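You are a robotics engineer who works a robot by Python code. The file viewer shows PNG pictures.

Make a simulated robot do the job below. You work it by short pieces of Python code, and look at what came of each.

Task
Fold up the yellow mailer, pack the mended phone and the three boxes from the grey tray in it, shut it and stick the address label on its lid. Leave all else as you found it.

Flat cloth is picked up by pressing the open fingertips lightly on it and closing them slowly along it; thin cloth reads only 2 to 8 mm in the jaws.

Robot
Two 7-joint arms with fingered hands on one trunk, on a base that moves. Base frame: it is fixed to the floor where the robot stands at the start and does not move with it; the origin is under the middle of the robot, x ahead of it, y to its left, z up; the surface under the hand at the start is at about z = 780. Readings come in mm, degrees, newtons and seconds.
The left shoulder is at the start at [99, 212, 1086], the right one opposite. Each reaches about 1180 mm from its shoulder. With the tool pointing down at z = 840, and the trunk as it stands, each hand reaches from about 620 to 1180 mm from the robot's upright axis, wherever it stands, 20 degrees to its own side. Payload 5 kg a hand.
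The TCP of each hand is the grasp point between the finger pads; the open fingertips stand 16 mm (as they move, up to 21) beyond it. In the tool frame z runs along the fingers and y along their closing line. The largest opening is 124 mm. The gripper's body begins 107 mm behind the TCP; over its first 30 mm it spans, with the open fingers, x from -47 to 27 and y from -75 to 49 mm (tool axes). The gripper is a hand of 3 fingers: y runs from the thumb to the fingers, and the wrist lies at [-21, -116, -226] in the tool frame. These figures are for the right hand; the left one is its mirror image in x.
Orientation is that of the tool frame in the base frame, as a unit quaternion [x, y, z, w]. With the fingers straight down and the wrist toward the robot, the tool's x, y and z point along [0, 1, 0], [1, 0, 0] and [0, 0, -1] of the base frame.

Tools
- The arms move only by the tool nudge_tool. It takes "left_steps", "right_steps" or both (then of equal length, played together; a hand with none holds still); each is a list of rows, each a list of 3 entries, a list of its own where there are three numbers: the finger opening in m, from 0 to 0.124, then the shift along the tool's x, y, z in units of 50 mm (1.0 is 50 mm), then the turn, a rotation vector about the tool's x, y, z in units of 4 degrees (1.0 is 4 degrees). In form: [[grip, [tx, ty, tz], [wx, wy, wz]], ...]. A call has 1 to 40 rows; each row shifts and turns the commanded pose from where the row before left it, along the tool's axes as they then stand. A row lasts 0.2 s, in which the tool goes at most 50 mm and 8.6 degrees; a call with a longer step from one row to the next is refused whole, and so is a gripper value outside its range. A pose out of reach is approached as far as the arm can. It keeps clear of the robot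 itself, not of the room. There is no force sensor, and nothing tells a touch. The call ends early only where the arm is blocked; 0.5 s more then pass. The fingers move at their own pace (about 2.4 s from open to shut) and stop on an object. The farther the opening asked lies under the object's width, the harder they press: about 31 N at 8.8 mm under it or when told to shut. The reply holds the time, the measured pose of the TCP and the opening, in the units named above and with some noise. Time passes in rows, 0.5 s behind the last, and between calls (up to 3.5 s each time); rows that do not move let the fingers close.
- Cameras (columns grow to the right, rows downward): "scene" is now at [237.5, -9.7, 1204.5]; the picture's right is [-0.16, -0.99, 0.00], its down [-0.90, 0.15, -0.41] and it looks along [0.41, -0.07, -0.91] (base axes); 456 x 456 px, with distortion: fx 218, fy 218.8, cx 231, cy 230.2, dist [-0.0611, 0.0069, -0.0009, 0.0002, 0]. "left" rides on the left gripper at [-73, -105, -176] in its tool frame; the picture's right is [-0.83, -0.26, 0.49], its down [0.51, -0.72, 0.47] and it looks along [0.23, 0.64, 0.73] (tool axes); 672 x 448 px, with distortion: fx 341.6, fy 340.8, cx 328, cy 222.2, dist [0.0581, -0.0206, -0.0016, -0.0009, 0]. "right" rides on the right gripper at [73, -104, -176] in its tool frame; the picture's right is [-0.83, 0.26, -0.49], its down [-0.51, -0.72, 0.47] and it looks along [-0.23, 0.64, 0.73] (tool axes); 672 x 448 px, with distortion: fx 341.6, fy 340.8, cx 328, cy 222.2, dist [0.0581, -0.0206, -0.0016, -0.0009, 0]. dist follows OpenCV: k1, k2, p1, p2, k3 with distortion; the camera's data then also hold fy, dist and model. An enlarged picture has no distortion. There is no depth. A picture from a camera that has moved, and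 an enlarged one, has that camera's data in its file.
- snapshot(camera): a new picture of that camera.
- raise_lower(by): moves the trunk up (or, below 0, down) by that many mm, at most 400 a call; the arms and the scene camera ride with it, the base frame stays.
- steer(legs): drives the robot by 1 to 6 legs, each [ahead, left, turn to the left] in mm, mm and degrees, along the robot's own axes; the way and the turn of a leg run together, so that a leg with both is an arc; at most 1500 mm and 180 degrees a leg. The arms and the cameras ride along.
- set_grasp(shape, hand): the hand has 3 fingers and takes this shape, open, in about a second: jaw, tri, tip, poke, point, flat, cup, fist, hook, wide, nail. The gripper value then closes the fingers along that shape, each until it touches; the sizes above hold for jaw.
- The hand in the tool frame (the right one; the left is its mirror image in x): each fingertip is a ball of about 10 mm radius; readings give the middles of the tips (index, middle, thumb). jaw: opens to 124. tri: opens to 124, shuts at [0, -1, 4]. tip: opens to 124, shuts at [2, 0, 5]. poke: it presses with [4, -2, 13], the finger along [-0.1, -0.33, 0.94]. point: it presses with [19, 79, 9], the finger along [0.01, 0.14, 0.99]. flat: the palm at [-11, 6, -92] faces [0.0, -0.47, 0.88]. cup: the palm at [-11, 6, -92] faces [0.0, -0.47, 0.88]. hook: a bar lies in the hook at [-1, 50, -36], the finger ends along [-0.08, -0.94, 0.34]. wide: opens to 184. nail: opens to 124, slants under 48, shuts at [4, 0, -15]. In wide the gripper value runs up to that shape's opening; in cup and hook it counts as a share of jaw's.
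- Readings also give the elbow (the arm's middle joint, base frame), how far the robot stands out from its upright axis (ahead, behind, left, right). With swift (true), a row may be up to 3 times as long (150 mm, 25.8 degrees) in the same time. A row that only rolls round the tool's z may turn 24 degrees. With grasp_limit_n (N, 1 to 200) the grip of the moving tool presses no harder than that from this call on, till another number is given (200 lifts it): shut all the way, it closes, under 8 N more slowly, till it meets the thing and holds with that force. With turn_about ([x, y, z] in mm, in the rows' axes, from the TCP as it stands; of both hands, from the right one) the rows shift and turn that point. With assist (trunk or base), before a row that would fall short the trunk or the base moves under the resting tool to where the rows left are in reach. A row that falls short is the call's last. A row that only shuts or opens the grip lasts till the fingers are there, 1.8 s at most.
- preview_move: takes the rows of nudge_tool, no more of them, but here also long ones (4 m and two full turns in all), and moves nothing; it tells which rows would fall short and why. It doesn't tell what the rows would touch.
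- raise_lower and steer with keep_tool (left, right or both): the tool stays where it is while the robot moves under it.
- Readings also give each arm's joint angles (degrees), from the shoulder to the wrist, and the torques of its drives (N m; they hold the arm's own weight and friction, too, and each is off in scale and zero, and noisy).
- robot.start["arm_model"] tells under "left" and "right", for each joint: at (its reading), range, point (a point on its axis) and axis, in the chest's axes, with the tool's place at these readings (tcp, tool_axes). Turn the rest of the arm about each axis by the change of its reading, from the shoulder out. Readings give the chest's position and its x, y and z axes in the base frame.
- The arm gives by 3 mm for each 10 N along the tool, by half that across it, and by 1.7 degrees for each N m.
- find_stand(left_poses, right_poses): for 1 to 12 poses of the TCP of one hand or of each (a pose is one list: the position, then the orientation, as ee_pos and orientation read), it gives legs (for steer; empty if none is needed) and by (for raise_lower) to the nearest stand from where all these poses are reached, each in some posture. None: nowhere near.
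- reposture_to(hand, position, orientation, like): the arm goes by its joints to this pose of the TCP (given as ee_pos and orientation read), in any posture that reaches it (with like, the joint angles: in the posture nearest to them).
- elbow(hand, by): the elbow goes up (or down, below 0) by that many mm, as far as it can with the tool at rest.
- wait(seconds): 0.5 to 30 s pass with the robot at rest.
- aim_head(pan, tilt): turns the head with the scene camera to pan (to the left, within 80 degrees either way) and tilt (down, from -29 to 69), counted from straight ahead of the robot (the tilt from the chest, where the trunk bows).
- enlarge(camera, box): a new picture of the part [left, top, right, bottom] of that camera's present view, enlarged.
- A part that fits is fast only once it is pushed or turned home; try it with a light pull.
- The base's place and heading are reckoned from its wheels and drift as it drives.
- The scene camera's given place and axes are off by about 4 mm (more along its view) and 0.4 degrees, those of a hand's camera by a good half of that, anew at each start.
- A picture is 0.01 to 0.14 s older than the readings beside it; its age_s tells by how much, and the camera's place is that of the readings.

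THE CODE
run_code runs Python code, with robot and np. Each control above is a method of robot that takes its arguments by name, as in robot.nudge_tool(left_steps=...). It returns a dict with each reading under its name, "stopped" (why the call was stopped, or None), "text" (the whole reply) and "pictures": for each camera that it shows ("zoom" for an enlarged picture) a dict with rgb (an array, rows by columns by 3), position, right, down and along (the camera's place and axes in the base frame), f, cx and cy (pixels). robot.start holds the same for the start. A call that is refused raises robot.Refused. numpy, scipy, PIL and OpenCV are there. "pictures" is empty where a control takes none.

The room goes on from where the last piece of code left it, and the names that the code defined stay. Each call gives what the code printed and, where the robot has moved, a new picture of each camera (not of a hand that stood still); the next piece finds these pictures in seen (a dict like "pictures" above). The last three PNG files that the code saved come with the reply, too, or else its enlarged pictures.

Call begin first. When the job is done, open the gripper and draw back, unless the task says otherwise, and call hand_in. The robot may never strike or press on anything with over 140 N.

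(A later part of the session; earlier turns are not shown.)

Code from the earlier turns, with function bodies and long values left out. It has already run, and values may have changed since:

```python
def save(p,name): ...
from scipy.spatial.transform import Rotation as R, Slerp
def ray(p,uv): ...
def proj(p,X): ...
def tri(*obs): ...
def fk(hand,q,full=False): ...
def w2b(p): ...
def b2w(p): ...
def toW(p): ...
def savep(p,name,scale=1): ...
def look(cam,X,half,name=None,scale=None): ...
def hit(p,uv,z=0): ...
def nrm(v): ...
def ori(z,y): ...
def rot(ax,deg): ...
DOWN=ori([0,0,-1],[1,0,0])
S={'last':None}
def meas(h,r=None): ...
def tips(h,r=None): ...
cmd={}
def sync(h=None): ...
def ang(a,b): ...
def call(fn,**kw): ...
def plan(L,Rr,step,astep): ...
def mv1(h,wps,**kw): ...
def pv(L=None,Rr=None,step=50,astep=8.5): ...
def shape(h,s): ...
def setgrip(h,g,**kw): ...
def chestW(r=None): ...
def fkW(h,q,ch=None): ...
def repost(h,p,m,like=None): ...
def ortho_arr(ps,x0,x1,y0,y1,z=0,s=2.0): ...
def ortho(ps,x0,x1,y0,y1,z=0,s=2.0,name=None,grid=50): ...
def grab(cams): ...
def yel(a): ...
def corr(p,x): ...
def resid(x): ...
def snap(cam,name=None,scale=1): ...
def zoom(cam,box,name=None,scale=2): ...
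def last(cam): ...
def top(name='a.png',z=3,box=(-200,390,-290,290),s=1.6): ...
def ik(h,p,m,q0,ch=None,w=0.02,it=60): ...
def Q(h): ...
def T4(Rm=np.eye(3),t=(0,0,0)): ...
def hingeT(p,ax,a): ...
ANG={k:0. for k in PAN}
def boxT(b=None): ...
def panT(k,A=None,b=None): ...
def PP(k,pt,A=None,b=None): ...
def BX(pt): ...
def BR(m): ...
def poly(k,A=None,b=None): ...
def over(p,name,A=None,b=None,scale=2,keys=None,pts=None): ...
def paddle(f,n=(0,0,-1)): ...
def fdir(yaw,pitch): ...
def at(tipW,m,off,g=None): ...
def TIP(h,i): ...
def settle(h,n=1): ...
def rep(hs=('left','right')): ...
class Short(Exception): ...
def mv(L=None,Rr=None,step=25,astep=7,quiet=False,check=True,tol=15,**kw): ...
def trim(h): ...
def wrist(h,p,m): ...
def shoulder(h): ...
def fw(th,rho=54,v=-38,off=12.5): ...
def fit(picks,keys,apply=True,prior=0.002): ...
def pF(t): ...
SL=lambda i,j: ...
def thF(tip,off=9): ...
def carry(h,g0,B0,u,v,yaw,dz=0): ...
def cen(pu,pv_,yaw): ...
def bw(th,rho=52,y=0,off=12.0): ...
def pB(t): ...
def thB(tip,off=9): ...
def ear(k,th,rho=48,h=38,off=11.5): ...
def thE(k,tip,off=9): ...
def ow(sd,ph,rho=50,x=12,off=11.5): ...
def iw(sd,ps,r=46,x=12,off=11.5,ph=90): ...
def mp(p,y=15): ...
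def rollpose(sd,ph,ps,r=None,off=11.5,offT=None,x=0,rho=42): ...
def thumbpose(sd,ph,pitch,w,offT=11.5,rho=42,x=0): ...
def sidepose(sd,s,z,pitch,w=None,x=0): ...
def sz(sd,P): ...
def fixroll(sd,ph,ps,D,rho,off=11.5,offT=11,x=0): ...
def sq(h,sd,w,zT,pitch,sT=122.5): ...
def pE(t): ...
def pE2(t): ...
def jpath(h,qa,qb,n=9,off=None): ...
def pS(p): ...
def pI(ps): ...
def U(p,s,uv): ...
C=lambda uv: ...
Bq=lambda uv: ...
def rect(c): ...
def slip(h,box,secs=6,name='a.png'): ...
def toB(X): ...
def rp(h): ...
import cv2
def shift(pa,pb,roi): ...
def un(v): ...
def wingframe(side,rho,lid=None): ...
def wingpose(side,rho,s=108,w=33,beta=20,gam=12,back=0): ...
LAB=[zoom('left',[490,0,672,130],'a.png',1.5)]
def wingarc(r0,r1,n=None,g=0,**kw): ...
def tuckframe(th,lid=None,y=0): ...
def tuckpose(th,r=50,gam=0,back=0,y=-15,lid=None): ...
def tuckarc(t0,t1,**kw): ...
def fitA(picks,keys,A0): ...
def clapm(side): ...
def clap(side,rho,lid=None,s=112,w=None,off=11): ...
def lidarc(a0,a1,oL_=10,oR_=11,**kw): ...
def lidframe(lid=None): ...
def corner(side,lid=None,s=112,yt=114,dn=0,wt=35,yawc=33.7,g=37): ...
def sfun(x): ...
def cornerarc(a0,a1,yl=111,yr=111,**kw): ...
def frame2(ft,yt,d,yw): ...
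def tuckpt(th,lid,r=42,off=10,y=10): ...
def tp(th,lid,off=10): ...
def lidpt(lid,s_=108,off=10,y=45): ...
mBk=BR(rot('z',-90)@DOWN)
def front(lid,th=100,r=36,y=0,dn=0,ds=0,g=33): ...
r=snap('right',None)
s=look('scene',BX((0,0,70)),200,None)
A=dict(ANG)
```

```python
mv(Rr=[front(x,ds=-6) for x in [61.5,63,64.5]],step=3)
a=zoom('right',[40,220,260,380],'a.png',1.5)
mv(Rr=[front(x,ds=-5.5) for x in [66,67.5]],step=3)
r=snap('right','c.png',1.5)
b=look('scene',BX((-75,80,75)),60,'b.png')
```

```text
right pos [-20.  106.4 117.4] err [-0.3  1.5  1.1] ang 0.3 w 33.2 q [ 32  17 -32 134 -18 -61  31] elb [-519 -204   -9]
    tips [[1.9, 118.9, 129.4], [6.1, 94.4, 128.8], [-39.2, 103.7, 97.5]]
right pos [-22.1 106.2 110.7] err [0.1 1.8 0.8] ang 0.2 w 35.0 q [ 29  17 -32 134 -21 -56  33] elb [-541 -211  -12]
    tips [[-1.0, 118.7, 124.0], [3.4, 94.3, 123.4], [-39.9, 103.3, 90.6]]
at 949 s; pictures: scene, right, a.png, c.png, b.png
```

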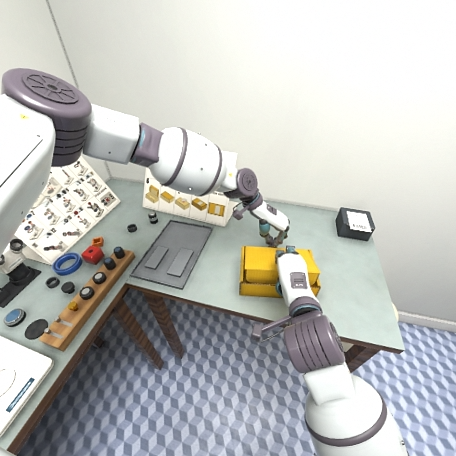

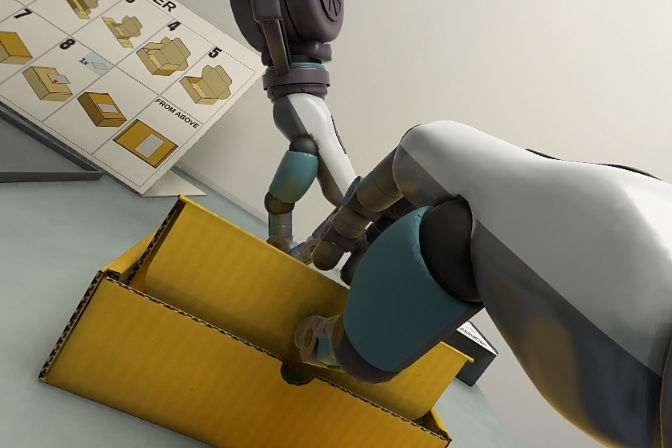

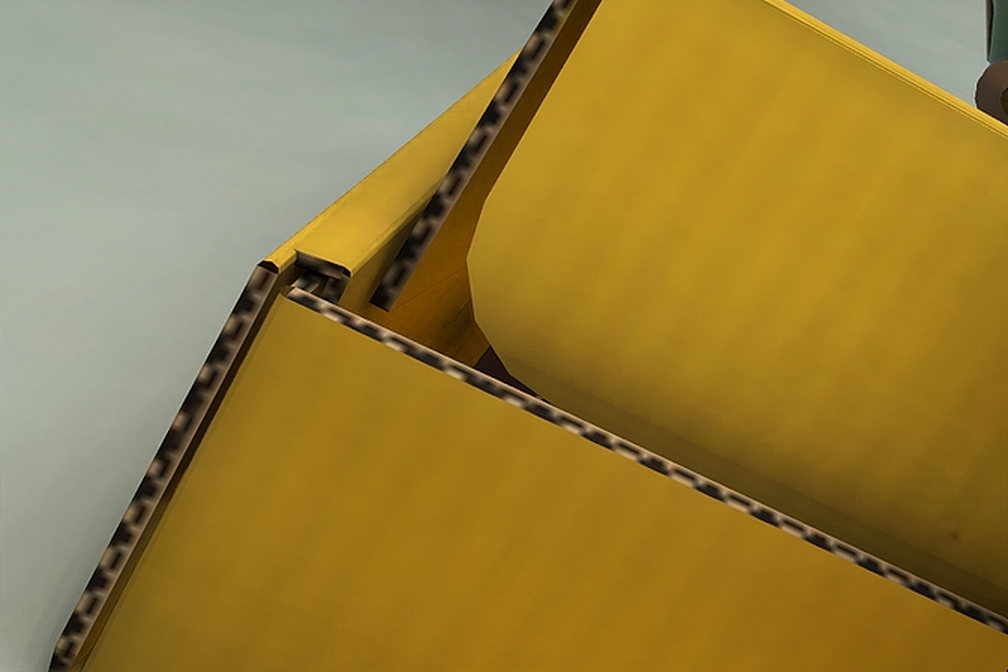

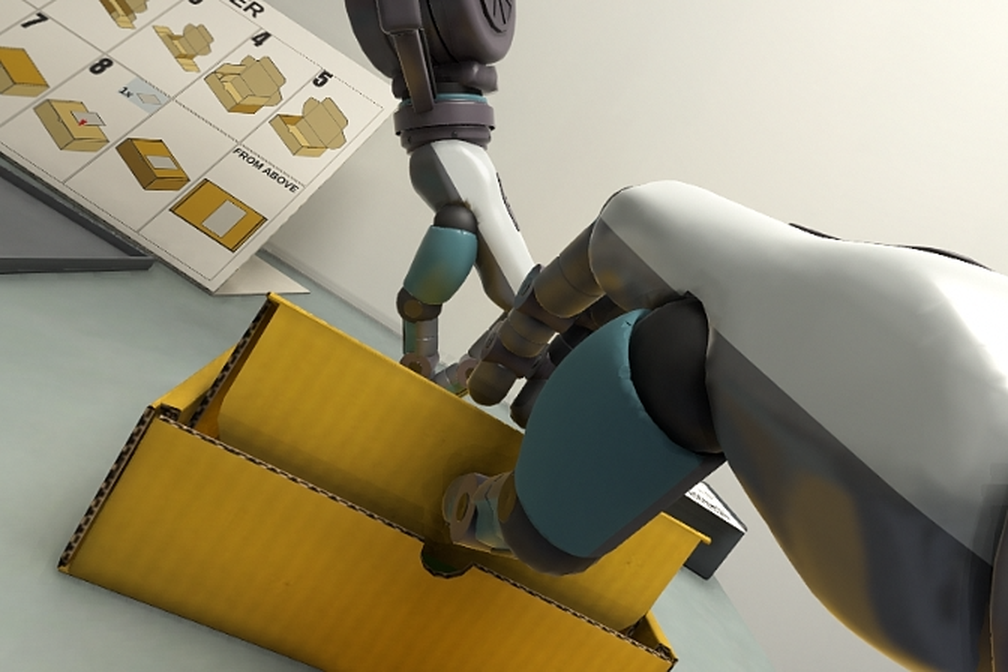

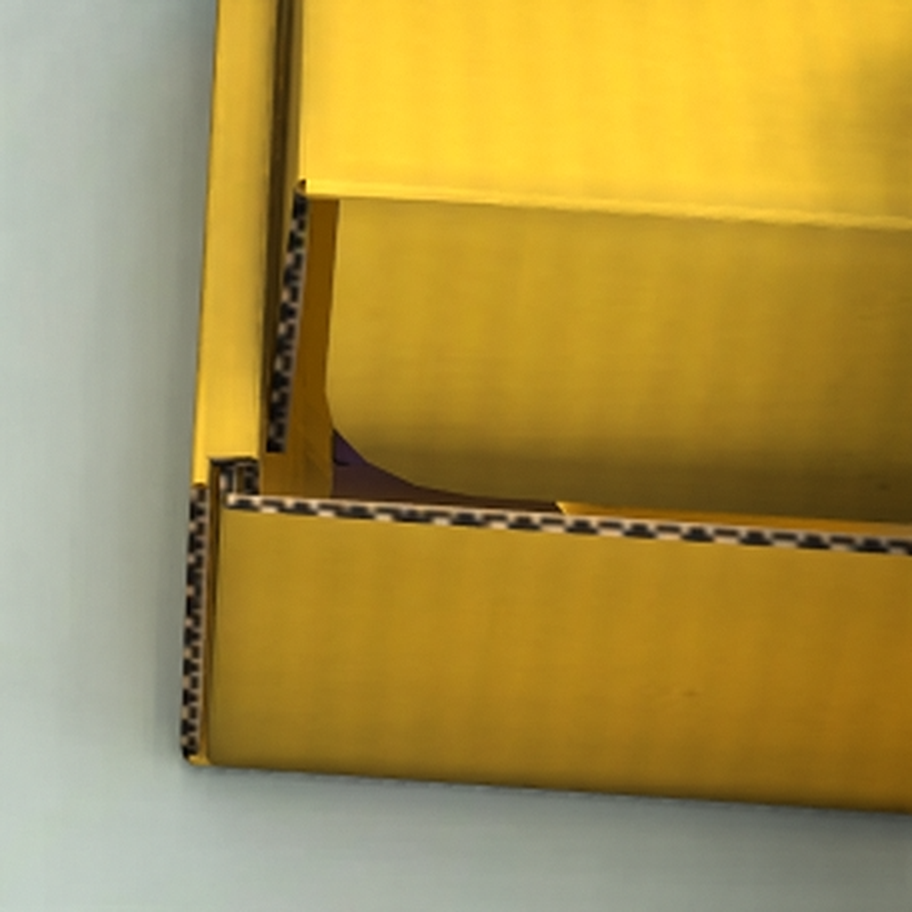

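```python
oF=np.array([-3.8,26.3,5.0])
p0,m0=cmd['right']; f0=p0+m0@oF
o,sh,e,n=lidframe(67.5); s0=(f0-o)@sh; n0=(f0-o)@n; print(s0,n0)
mD=BR(DOWN@rot('x',-8))
def fing(lid,m,s_=None,off=None):
    o,sh,e,n=lidframe(lid); return at(o+(s_ or s0)*sh+(n0 if off is None else off)*n+((f0-o)@e)*e,m,oF,33)
from scipy.spatial.transform import Slerp
sl=Slerp([0,1],R.from_matrix([m0,mD]))
mv(Rr=[fing(67.5+1.5*t,sl(t).as_matrix(),s_=s0+5*t) for t in np.linspace(0.1,1,10)],step=5,astep=4)
s0+=5
b=look('scene',BX((-75,80,75)),60,'b.png')
mv(Rr=[fing(x,mD) for x in np.linspace(71,85,8)],step=5)
r=snap('right','a.png',1.5); s=look('scene',BX((0,0,70)),200,'c.png')
```

```text
115.65583734441032 9.26668782799667
right pos [-30.9 103.2 123.4] err [0.6 0.5 0. ] ang 0.3 w 31.8 q [  49   13  -31  131    5 -100   27] elb [-380 -176   24]
    tips [[-6.3, 116.3, 122.2], [-2.9, 93.2, 121.4], [-56.4, 98.5, 115.7]]
right pos [-39.  103.   90.4] err [ 1.5  1.8 -0.6] ang 0.3 w 31.8 q [ 45  14 -31 131   3 -96  27] elb [-413 -187   13]
    tips [[-14.3, 116.0, 89.3], [-10.9, 93.0, 88.4], [-64.4, 98.3, 82.7]]
at 953 s; pictures: scene, right, b.png, a.png, c.png
```

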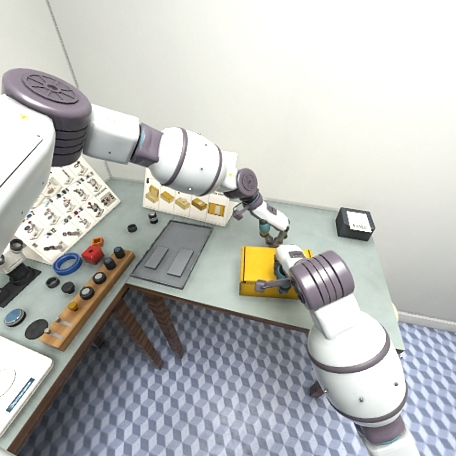

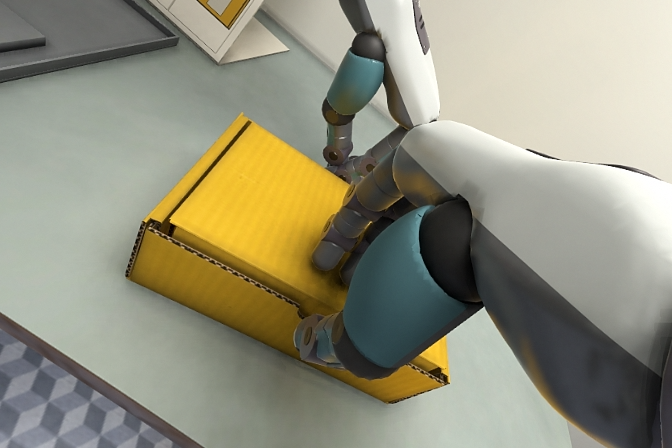

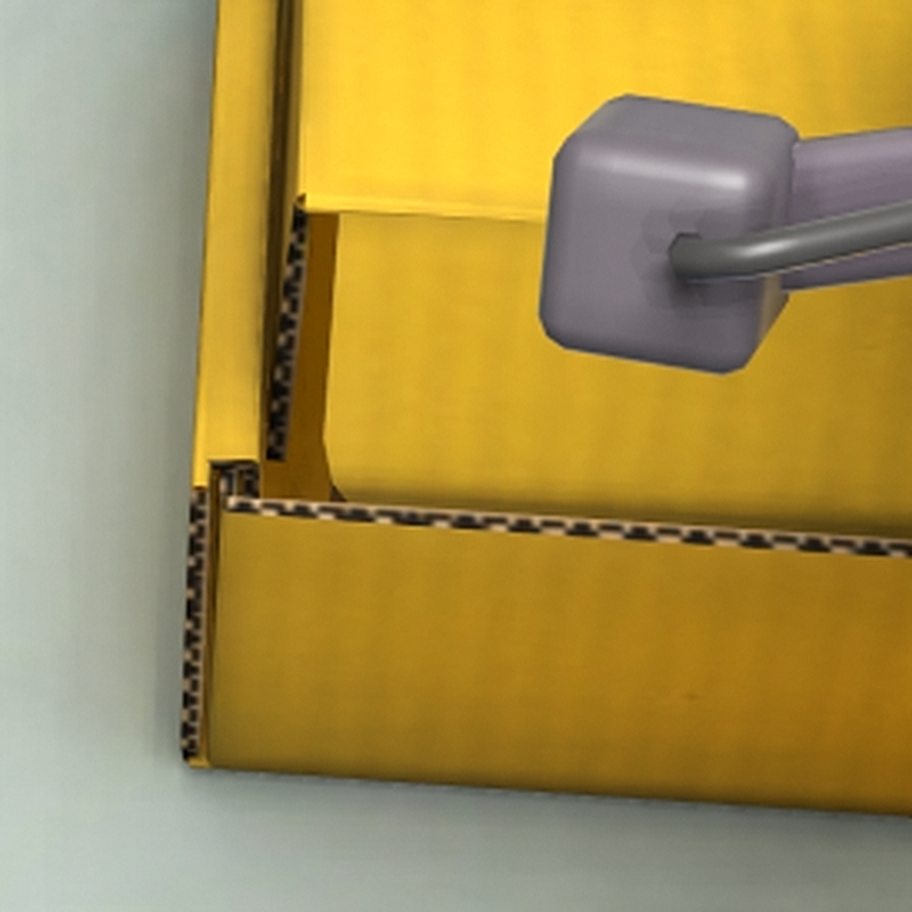

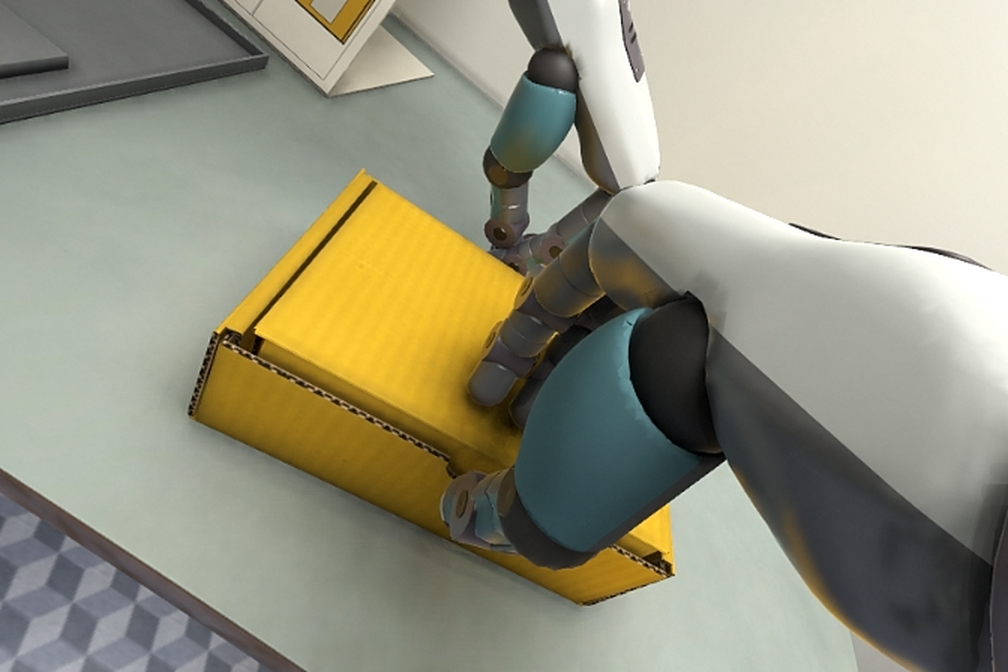

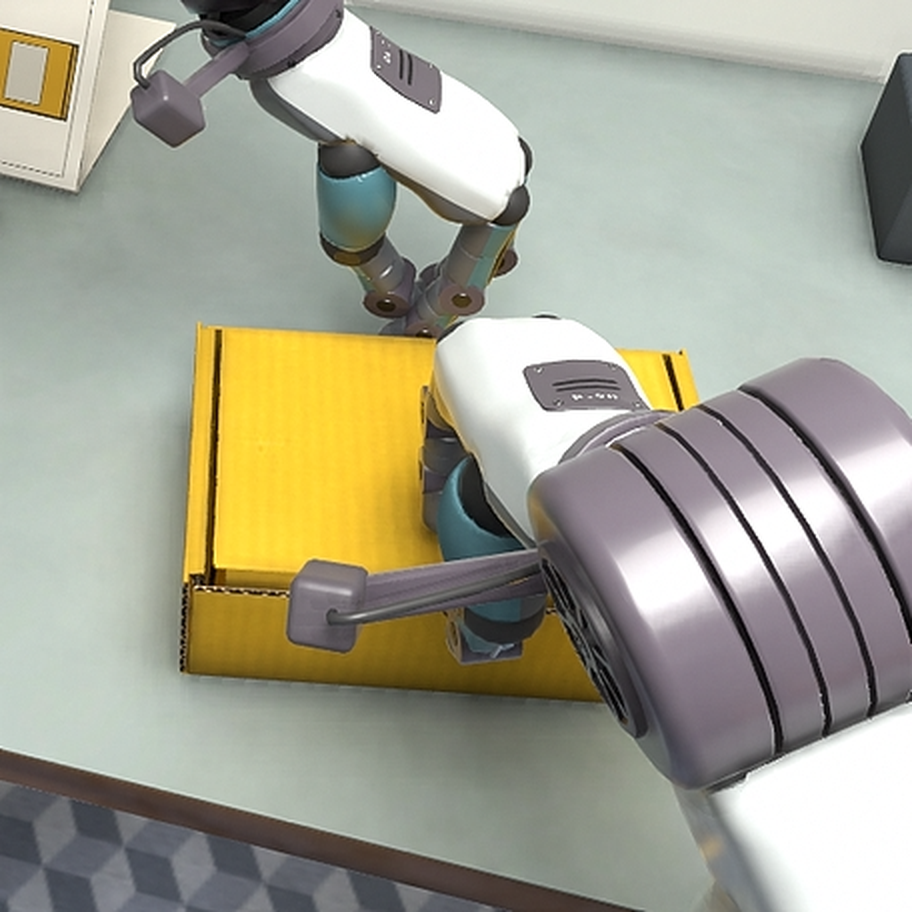

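```python
mv(L=[(BX((108,18,56)),mBk,0),(BX((108,60,170)),mBk,0)],step=15,quiet=True)
pS,mS,_=corner('L',66,s=108,yt=215)
mv(L=[(BX((60,200,190)),BR(rot('z',-90)@DOWN@rot('x',-30)),37),(pS+[0,0,10],mS,37)],step=20)
for x in [86.5,88,89,90,91]:
    mv(Rr=[fing(x,mD)],step=3)
l=snap('left','a.png',1.5); r=snap('right','b.png',1.5)
```

```text
left pos [-32.8 309.3 118.5] err [0.3 1.  1.8] ang 0.3 w 34.8 q [ 92  67 -97  98  15  51  72] elb [-379  761  351]
    tips [[-30.0, 290.2, 141.5], [-7.3, 294.1, 130.8], [-44.7, 320.1, 93.5]]
right pos [-40.2 102.7  88.7] err [0.7 1.6 0.9] ang 0.4 w 32.3 q [ 45  15 -31 131   3 -95  27] elb [-415 -188   10]
    tips [[-15.5, 115.7, 87.6], [-11.7, 91.2, 88.0], [-65.6, 98.0, 81.0]]
right pos [-40.4 101.9  85.5] err [0.8 0.9 0.8] ang 0.4 w 32.1 q [ 44  15 -32 131   3 -95  27] elb [-417 -191    9]
    tips [[-15.8, 115.0, 84.4], [-11.5, 90.7, 83.6], [-65.8, 97.2, 77.8]]
right pos [-40.5 101.9  84.1] err [0.9 0.9 1.5] ang 0.4 w 32.4 q [ 44  15 -32 130   3 -95  27] elb [-419 -191    9]
    tips [[-15.8, 115.0, 83.0], [-11.7, 91.6, 82.1], [-65.9, 97.2, 76.4]]
right pos [-40.5 103.   81.2] err [1.  2.  0.8] ang 0.4 w 31.6 q [ 44  15 -32 130   3 -94  27] elb [-423 -192   10]
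    tips [[-15.9, 116.0, 80.1], [-11.6, 91.7, 79.1], [-66.0, 98.3, 73.5]]
right pos [-40.5 101.5  80.7] err [1.  0.5 2.4] ang 0.2 w 32.8 q [ 44  15 -32 130   3 -94  27] elb [-420 -193   10]
    tips [[-15.9, 114.6, 79.5], [-10.7, 90.2, 79.8], [-65.9, 96.7, 73.0]]
at 962 s; pictures: scene, right, left, a.png, b.png
```

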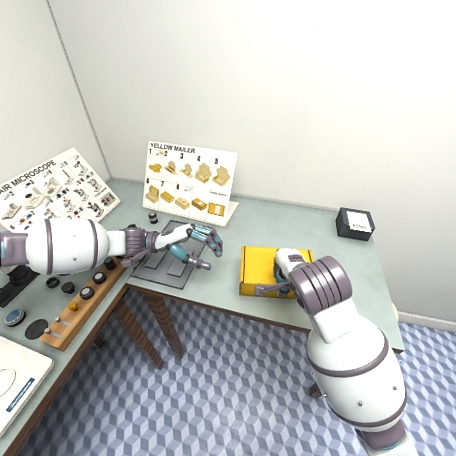

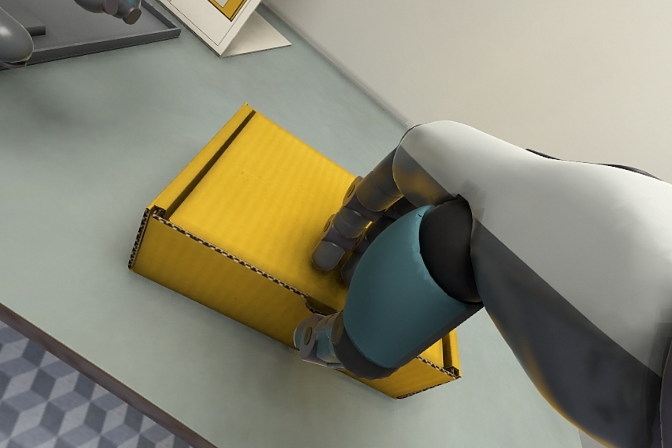

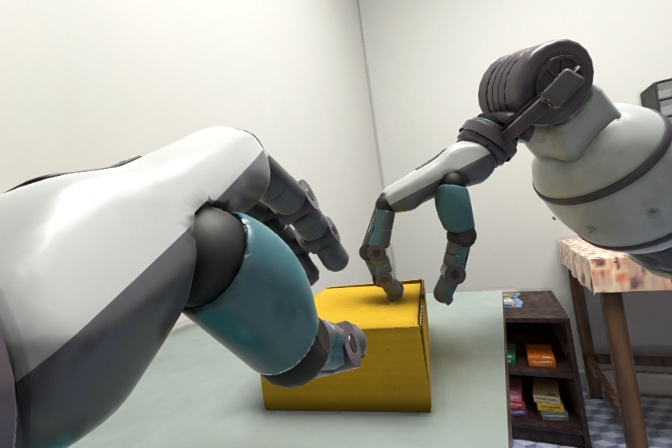

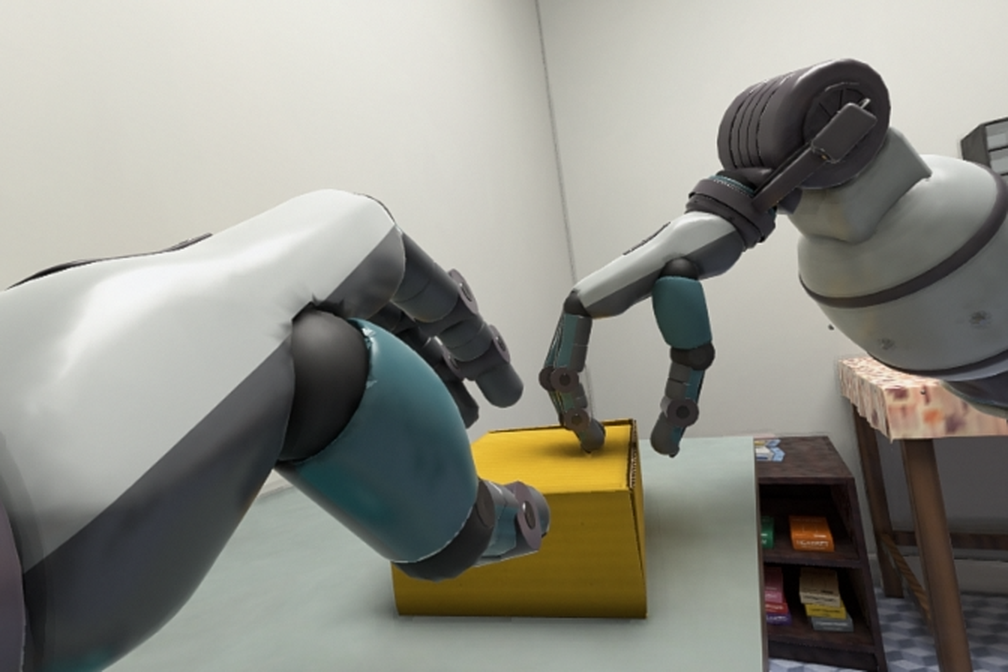

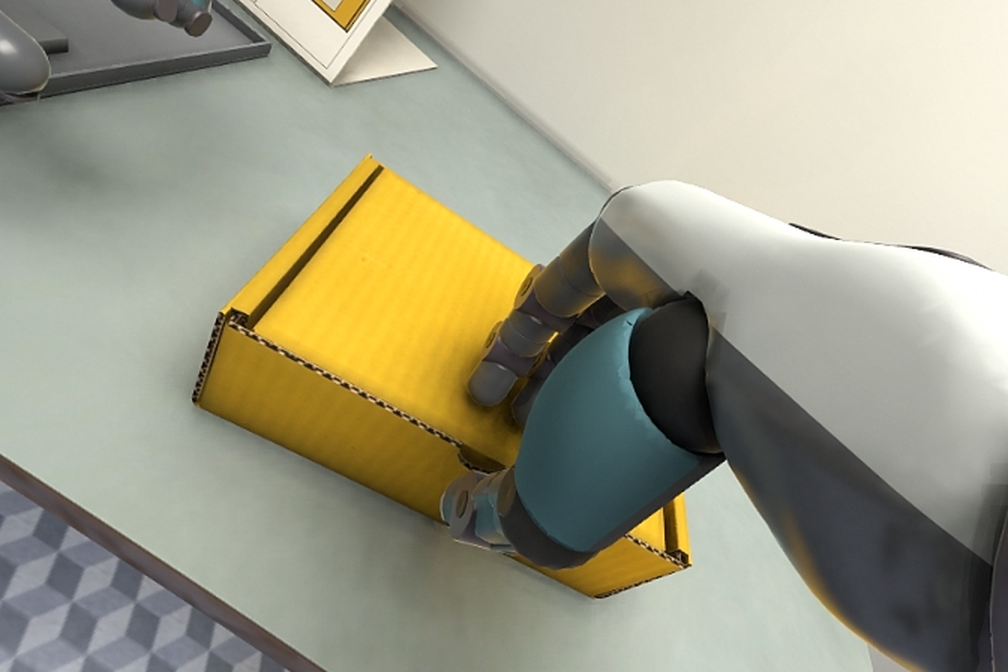

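```python
call('wait',seconds=4)
a=zoom('left',[300,255,450,355],'a.png',1.5)
p,m=cmd['right']
mv(Rr=[(p+[0,0,25],m,33)],step=3,quiet=True)
mv(Rr=[(p+[10,-20,70],m,33),(np.array([20,-140,200]),rot('z',30)@DOWN,60)],step=20)
b=zoom('left',[300,255,450,355],'b.png',1.5)
s=look('scene',BX((0,0,60)),170,'c.png')
```

```text
right pos [  19.5 -137.4  200.7] err [-0.5  2.6  0.7] ang 0.2 w 58.8 q [ 57  35  -7 120  52 -99   1] elb [-357 -358  122]
    tips [[49.5, -110.3, 195.6], [61.3, -131.7, 195.7], [-15.6, -157.9, 197.7]]
at 972 s; pictures: scene, right, a.png, b.png, c.png
```

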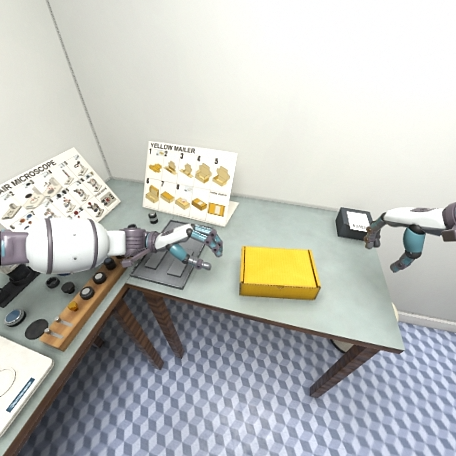

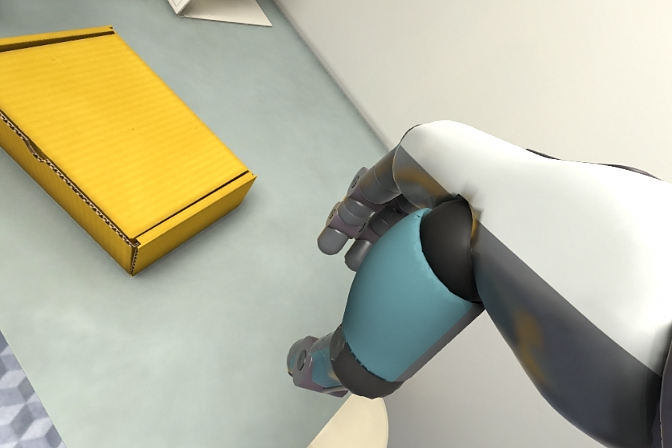

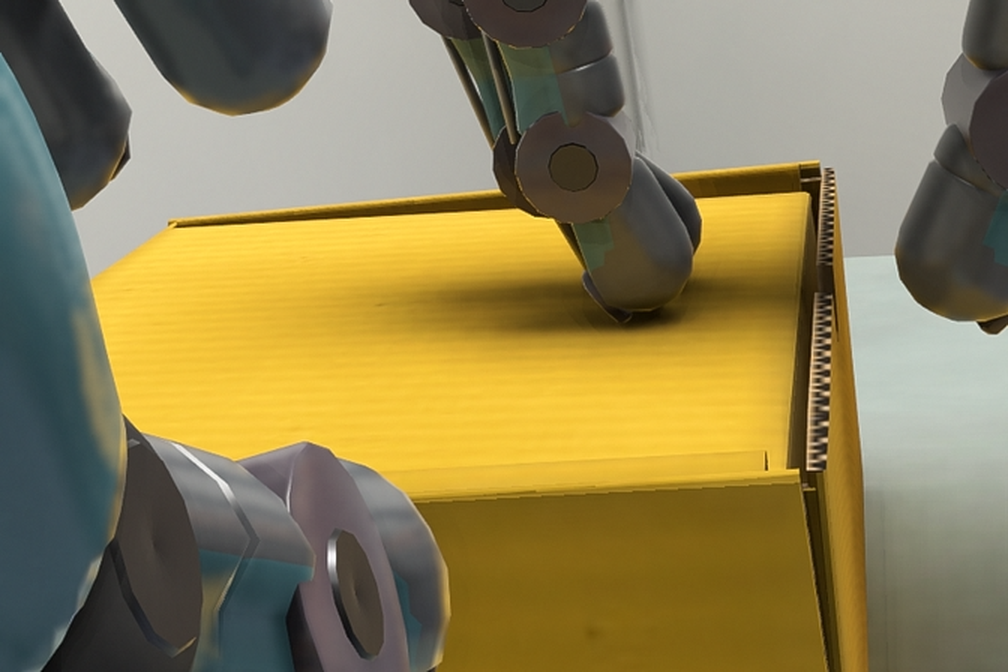

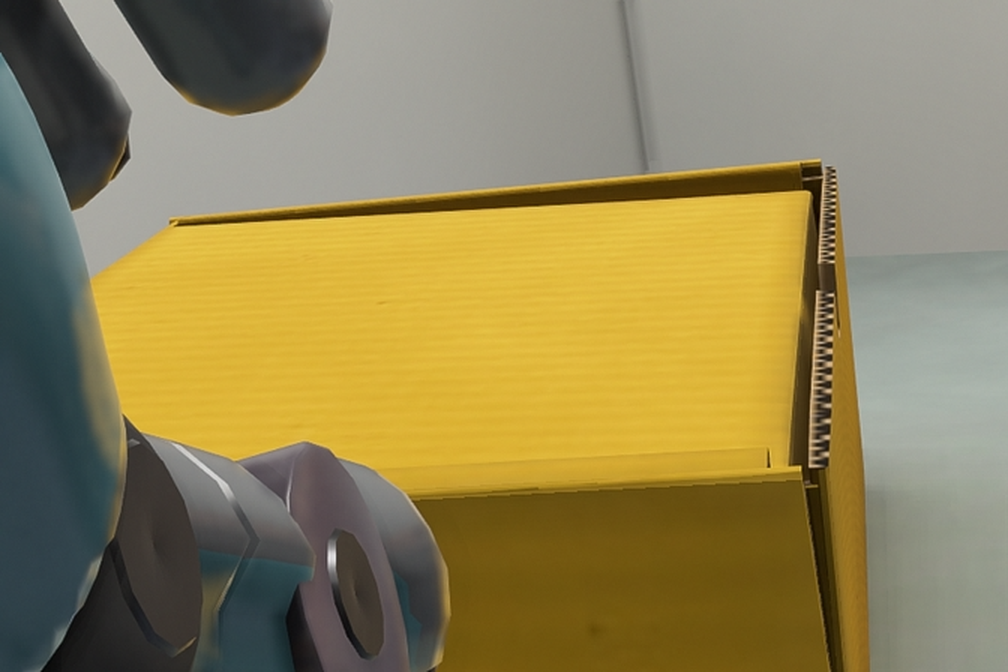

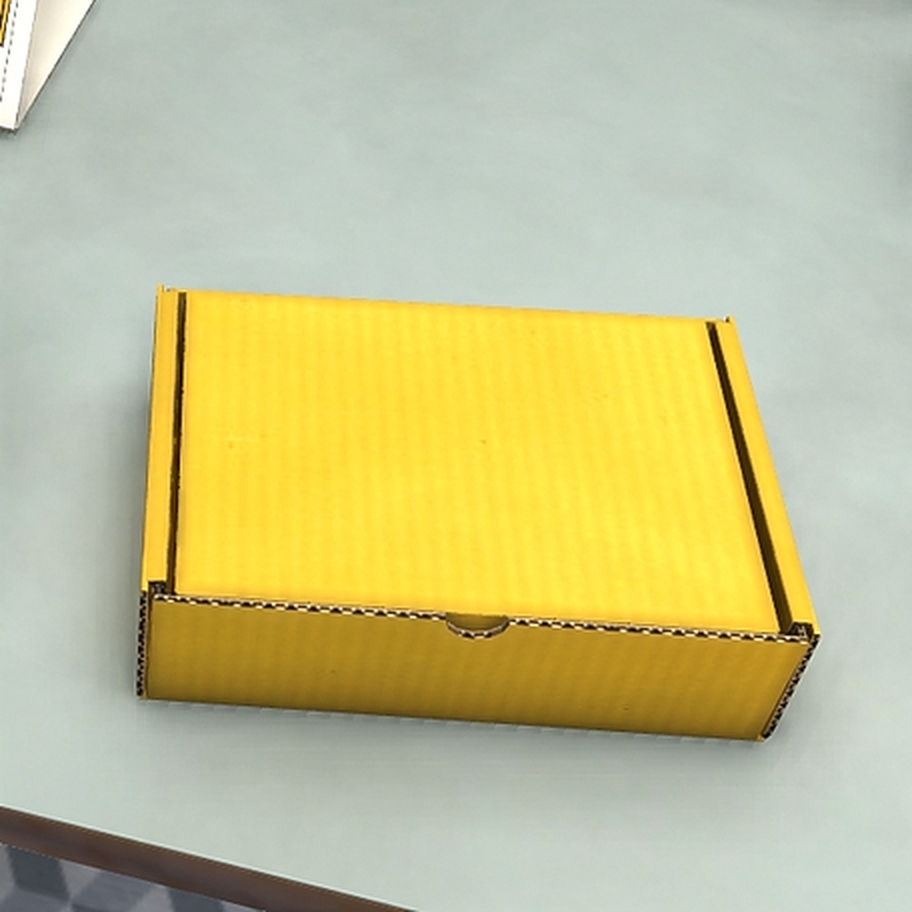

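```python
mv(L=[(np.array([-40,330,200]),rot('z',-60)@DOWN,60)],step=25,quiet=True)
cz=zoom('scene',[168,180,232,226],'a.png')
sz_=look('scene',[330,-170,65],90,'b.png')
from PIL import Image
def labcorners(p,thr=None):
    im=p['rgb']; g=im.min(2).astype(np.uint8)
    t=thr or 0.86*np.percentile(g,97)
    m=(g>t).astype(np.uint8)
    m=cv2.morphologyEx(m,cv2.MORPH_OPEN,np.ones((2,2),np.uint8))
    cs,_=cv2.findContours(m,cv2.RETR_EXTERNAL,cv2.CHAIN_APPROX_NONE)
    c=max(cs,key=lambda c:cv2.contourArea(cv2.convexHull(c))); h=cv2.convexHull(c)
    for eps in np.linspace(2,30,15):
        q=cv2.approxPolyDP(h,eps,True)
        if len(q)<=4: break
    return q[:,0,:]
tiles=[]
for i,p in enumerate(LAB+[sz_]):
    q=labcorners(p); print(i,p['rgb'].shape,q.tolist())
    im=p['rgb'].copy(); cv2.polylines(im,[q.reshape(-1,1,2)],True,(255,0,0),1)
    tiles.append(cv2.resize(im,(504,336)))
while len(tiles)%3: tiles.append(tiles[-1]*0)
Image.fromarray(np.vstack([np.hstack(tiles[i:i+3]) for i in range(0,len(tiles),3)])).save('c.png')
```

```text
0 (448, 672, 3) [[252, 110], [423, 54], [616, 258], [429, 322]]
1 (448, 672, 3) [[410, 119], [459, 288], [280, 394], [219, 125]]
2 (448, 672, 3) [[310, 82], [472, 300], [306, 376], [141, 141]]
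3 (448, 672, 3) [[180, 178], [313, 83], [529, 236], [413, 345]]
4 (448, 672, 3) [[480, 292], [328, 351], [109, 241], [342, 108]]
5 (448, 672, 3) [[634, 252], [337, 393], [262, 239], [481, 112]]
6 (448, 672, 3) [[467, 106], [205, 268], [150, 154], [352, 14]]
7 (456, 456, 3) [[141, 130], [324, 156], [360, 261], [330, 316], [178, 292]]
at 974 s; pictures: scene, left, a.png, b.png, c.png
```

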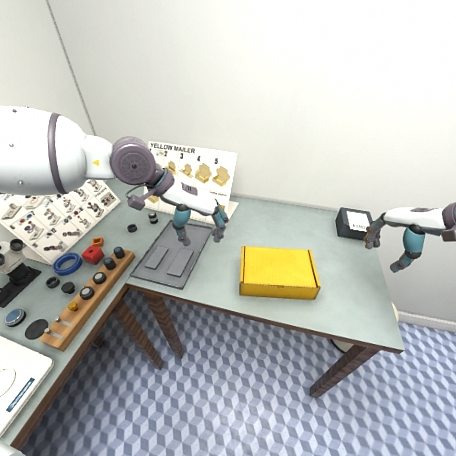

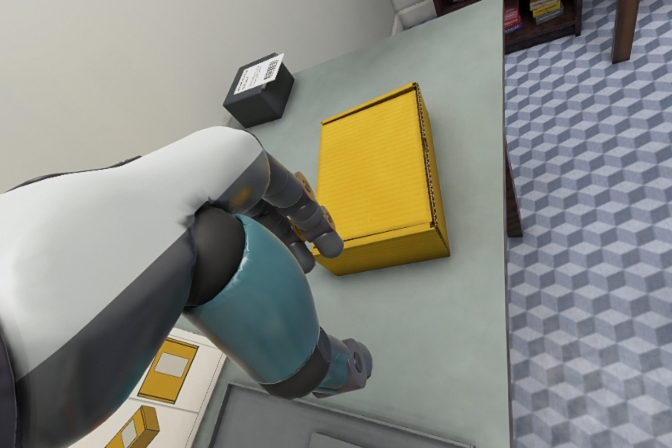

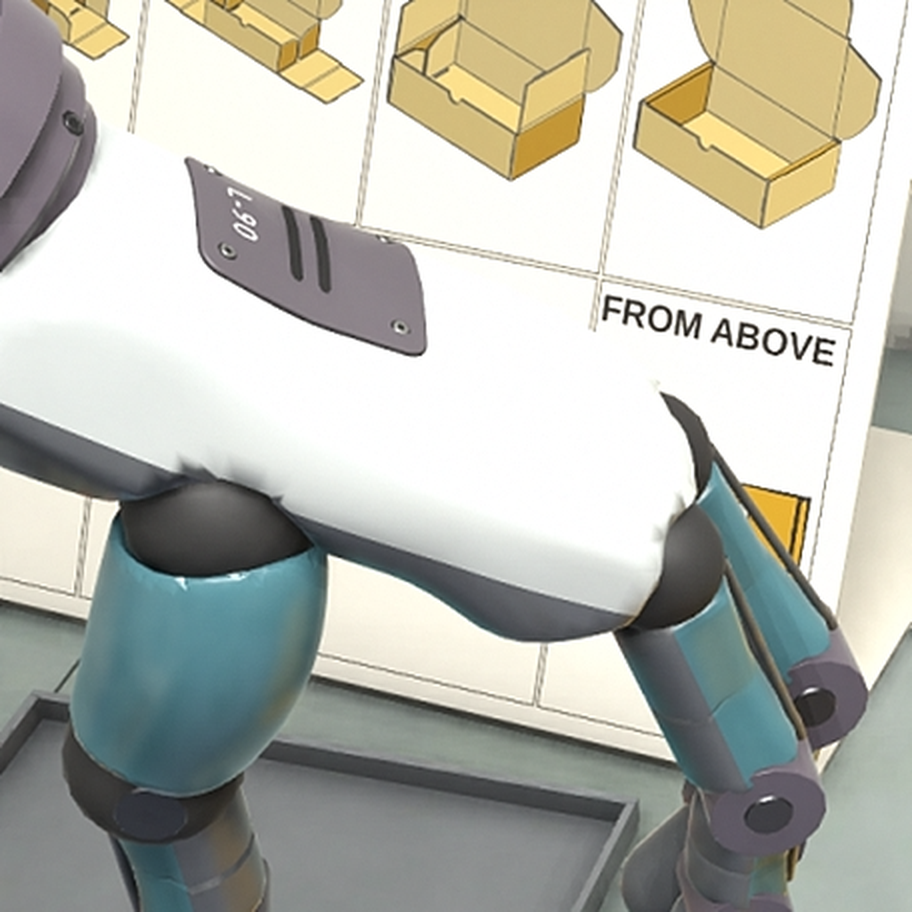

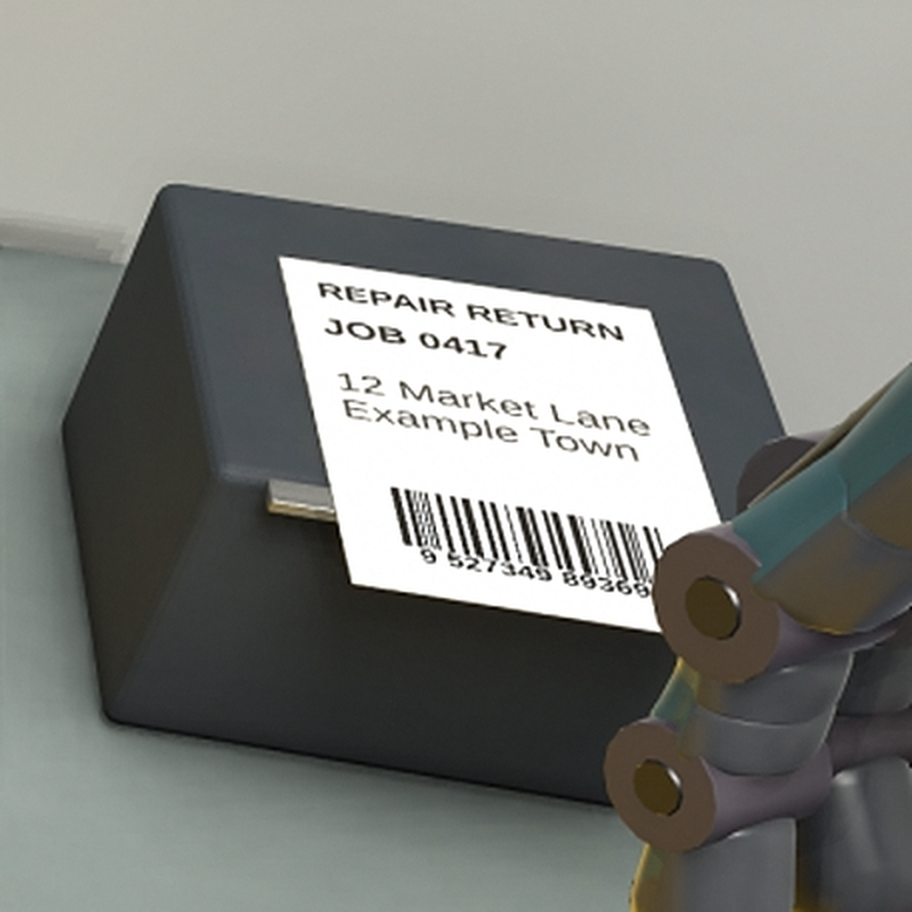

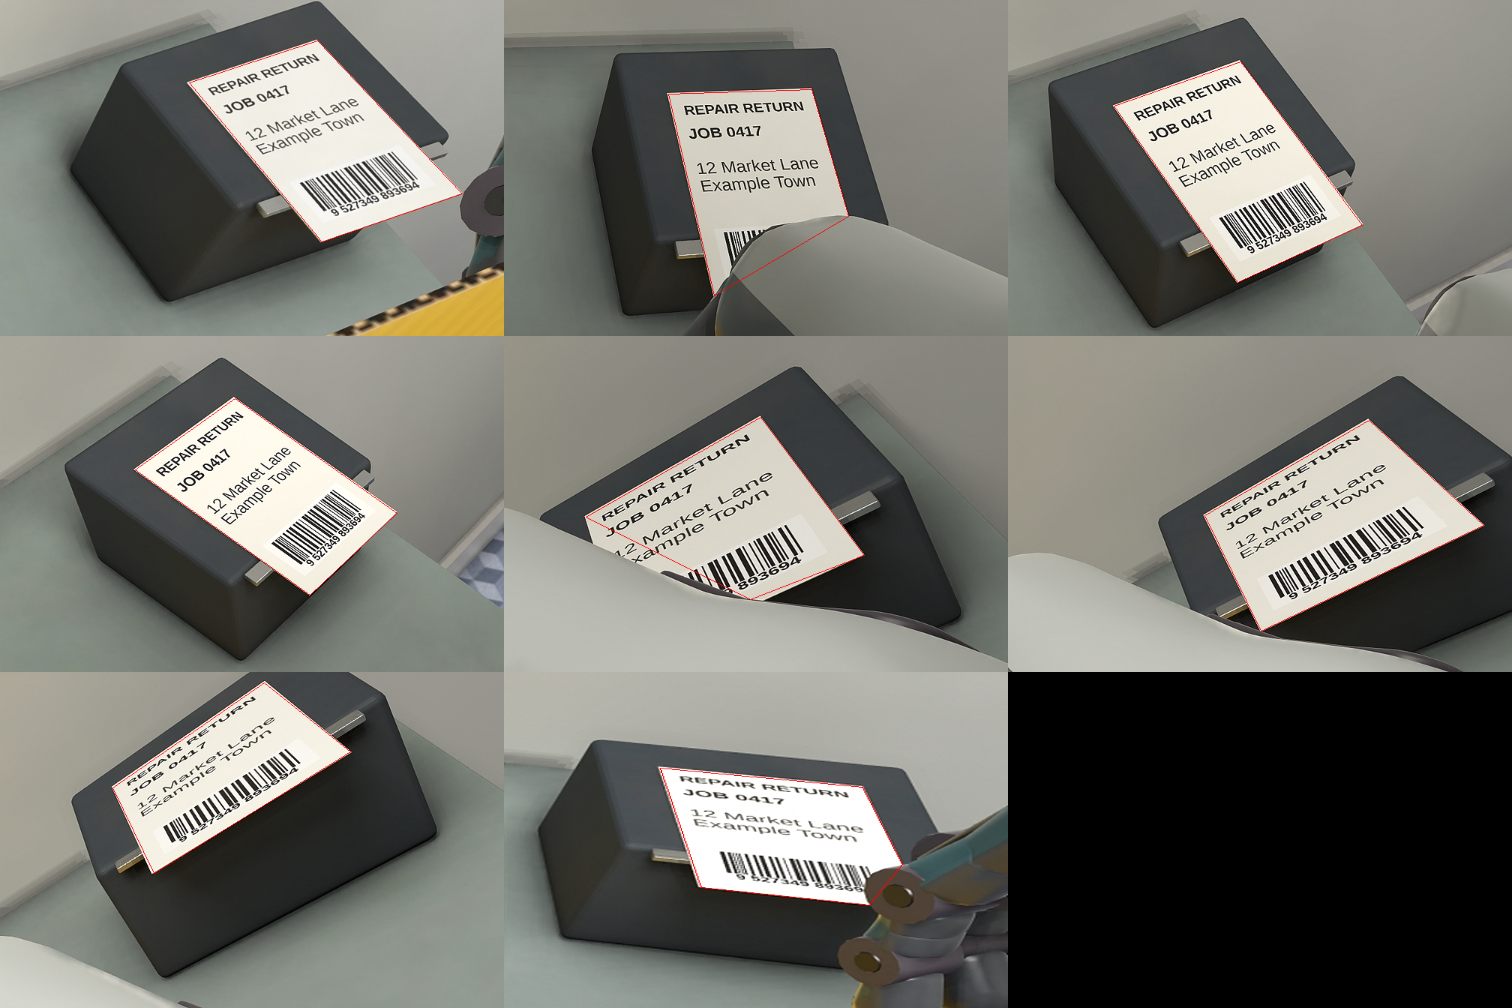

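```python
obs={'FL':[(0,(250,109)),(1,(218,124)),(2,(140,140)),(3,(179,178)),(5,(261,239)),(6,(149,154))],
     'FR':[(0,(423,53)),(1,(410,118)),(2,(309,80)),(3,(313,82)),(4,(342,107)),(5,(481,111)),(6,(352,13))],
     'NR':[(0,(616,257)),(2,(473,299)),(3,(530,236)),(4,(481,292)),(5,(635,252)),(6,(468,106))],
     'NL':[(0,(428,323)),(2,(305,377)),(3,(413,346)),(5,(337,394)),(6,(205,269))]}
LC={}
for k,v in obs.items():
    X,res=tri(*[U(LAB[i],1,px) for i,px in v]); LC[k]=X; print(k,X.round(1),res)
print('w',np.linalg.norm(LC['FL']-LC['FR']),np.linalg.norm(LC['NL']-LC['NR']),'l',np.linalg.norm(LC['FL']-LC['NL']),np.linalg.norm(LC['FR']-LC['NR']))
print('bar L front top',tri(U(LAB[0],1.5,(524,423)),U(LAB[2],1.5,(358,501)),U(sz_,2,(269,502))))
print('disp top front-left',tri(U(LAB[0],1.5,(474,415)),U(LAB[2],1.5,(308,494)),U(sz_,2,(220,473))))
print('disp bottom front-left',tri(U(LAB[0],1.5,(338,602)),U(LAB[2],1.5,(293,655)),U(sz_,2,(107,720))))
print('disp top back-left',tri(U(LAB[0],1.5,(246,130)),U(LAB[2],1.5,(84,166)),U(sz_,2,(167,186))))
mv(L=[(np.array([-60,330,90]),rot('z',-60)@DOWN,60)],step=25,quiet=True)
cz=zoom('scene',[183,188,233,226],'a.png')
```

```text
FL [ 386.1 -139.3   75.2] [1.0, 0.6, 0.7, 0.7, 0.6, 1.2]
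FR [ 385.6 -216.4   74.9] [1.3, 0.7, 0.6, 0.8, 0.7, 0.7, 1.7]
NR [ 270.4 -215.4   74.9] [1.5, 0.9, 0.9, 1.1, 0.5, 1.8]
NL [ 271.  -138.4   74.8] [0.9, 0.9, 0.5, 0.3, 1.3]
w 77.09878101608167 76.95372575064698 l 115.16374719258677 115.24725204495307
bar L front top (array([ 298.92, -127.01,   71.3 ]), [0.9, 1.6, 1.2])
disp top front-left (array([ 305.86, -117.65,   71.45]), [0.7, 1.3, 0.7])
disp bottom front-left (array([ 304.  , -117.24,    1.5 ]), [0.8, 1.6, 1.2])
disp top back-left (array([ 414.09, -119.25,   70.97]), [0.3, 0.9, 0.7])
at 976 s; pictures: scene, left, a.png
```

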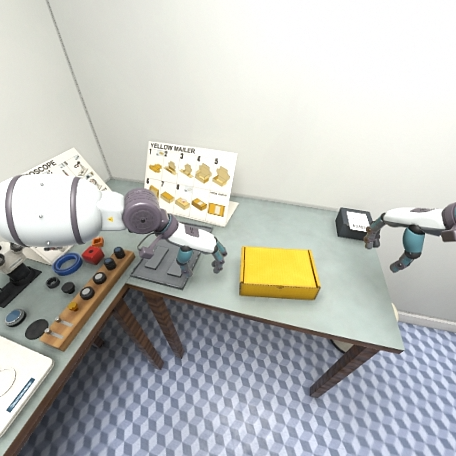

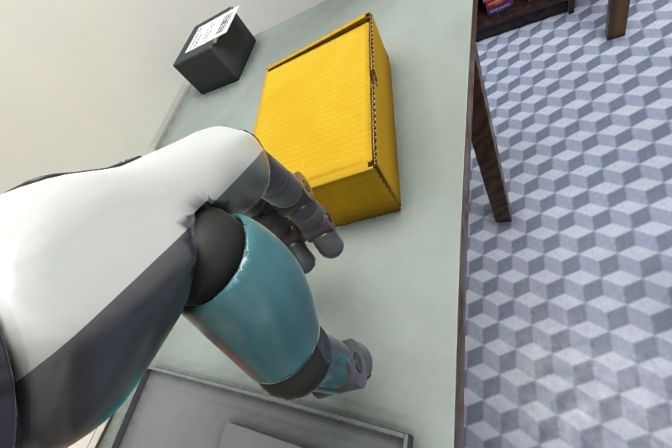

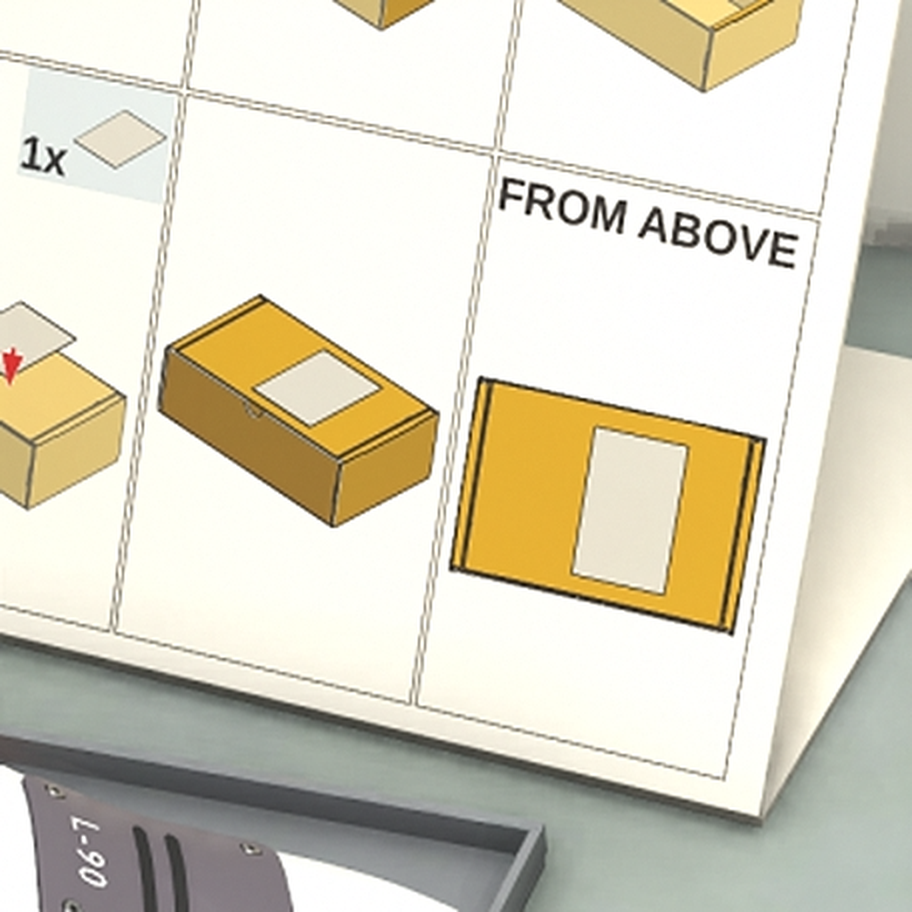

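```python
H=cv2.getPerspectiveTransform(np.float32([[481,378],[766,438],[732,634],[451,569]]),np.float32([[76,117],[76,-117],[-76,-117],[-76,117]]))
q=cv2.perspectiveTransform(np.float32([[[595,426],[688,446],[664,595],[571,573]]]),H)[0]; print(q.round(1),q.mean(0))
shape('right','tip')
gL=32
def mlab(g,yaw=0): return rot('z',yaw)@ori(fdir(0,g),[np.sin(np.radians(g)),0,np.cos(np.radians(g))])
Lc=(LC['NL']+LC['NR'])/2; Lf=(LC['FL']+LC['FR'])/2; yawL=np.degrees(np.arctan2(*(Lf-Lc)[[1,0]])); print(Lc,yawL)
mLb=mlab(gL,yawL)
pre=Lc+[-50,0,25]
print(wrist('right',Lc+[15,0,0],mLb))
mv(L=[(np.array([20,260,150]),rot('z',-80)@DOWN@rot('x',-35),60)],Rr=[(np.array([150,-170,150]),mlab(55),30),(pre,mLb,30)],step=25)
mv(Rr=[(None,None,0)],grasp_limit_n=5); call('wait',seconds=2)
p,m=meas('right'); print(((tips('right')-p)@m).round(1),S['last']['right_grip_width'])
a=look('left',p+[-20,0,10],130,'a.png'); b=look('scene',p+[-20,0,10],130,'b.png'); r=snap('right','c.png',1.5)
```

```text
[[ 57.9  18.6]
 [ 57.8 -57.6]
 [-58.4 -58.5]
 [-57.8  18.5]] [ -0.12 -19.73]
right tip 117.8 [[0.4, 70.8, 2.4], [-13.4, -4.1, -54.7], [-0.2, -71.9, 2.3]]
[ 270.68 -176.92   74.87] -0.4717265501262475
[  32.39 -196.23   96.26]
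Traceback (most recent call last):
  File "code161", line 10, in <module>
    mv(L=[(np.array([20,260,150]),rot('z',-80)@DOWN@rot('x',-35),60)],Rr=[(np.array([150,-170,150]),mlab(55),30),(pre,mLb,30)],step=25)
    ~~^^^^^^^^^^^^^^^^^^^^^^^^^^^^^^^^^^^^^^^^^^^^^^^^^^^^^^^^^^^^^^^^^^^^^^^^^^^^^^^^^^^^^^^^^^^^^^^^^^^^^^^^^^^^^^^^^^^^^^^^^^^^^^^^^
  File "code21", line 10, in mv
    hs,rows,poses=plan(L,Rr,step,astep); n=len(rows[hs[0]])
                  ~~~~^^^^^^^^^^^^^^^^^
AssertionError
at 977 s; pictures: scene, right
```

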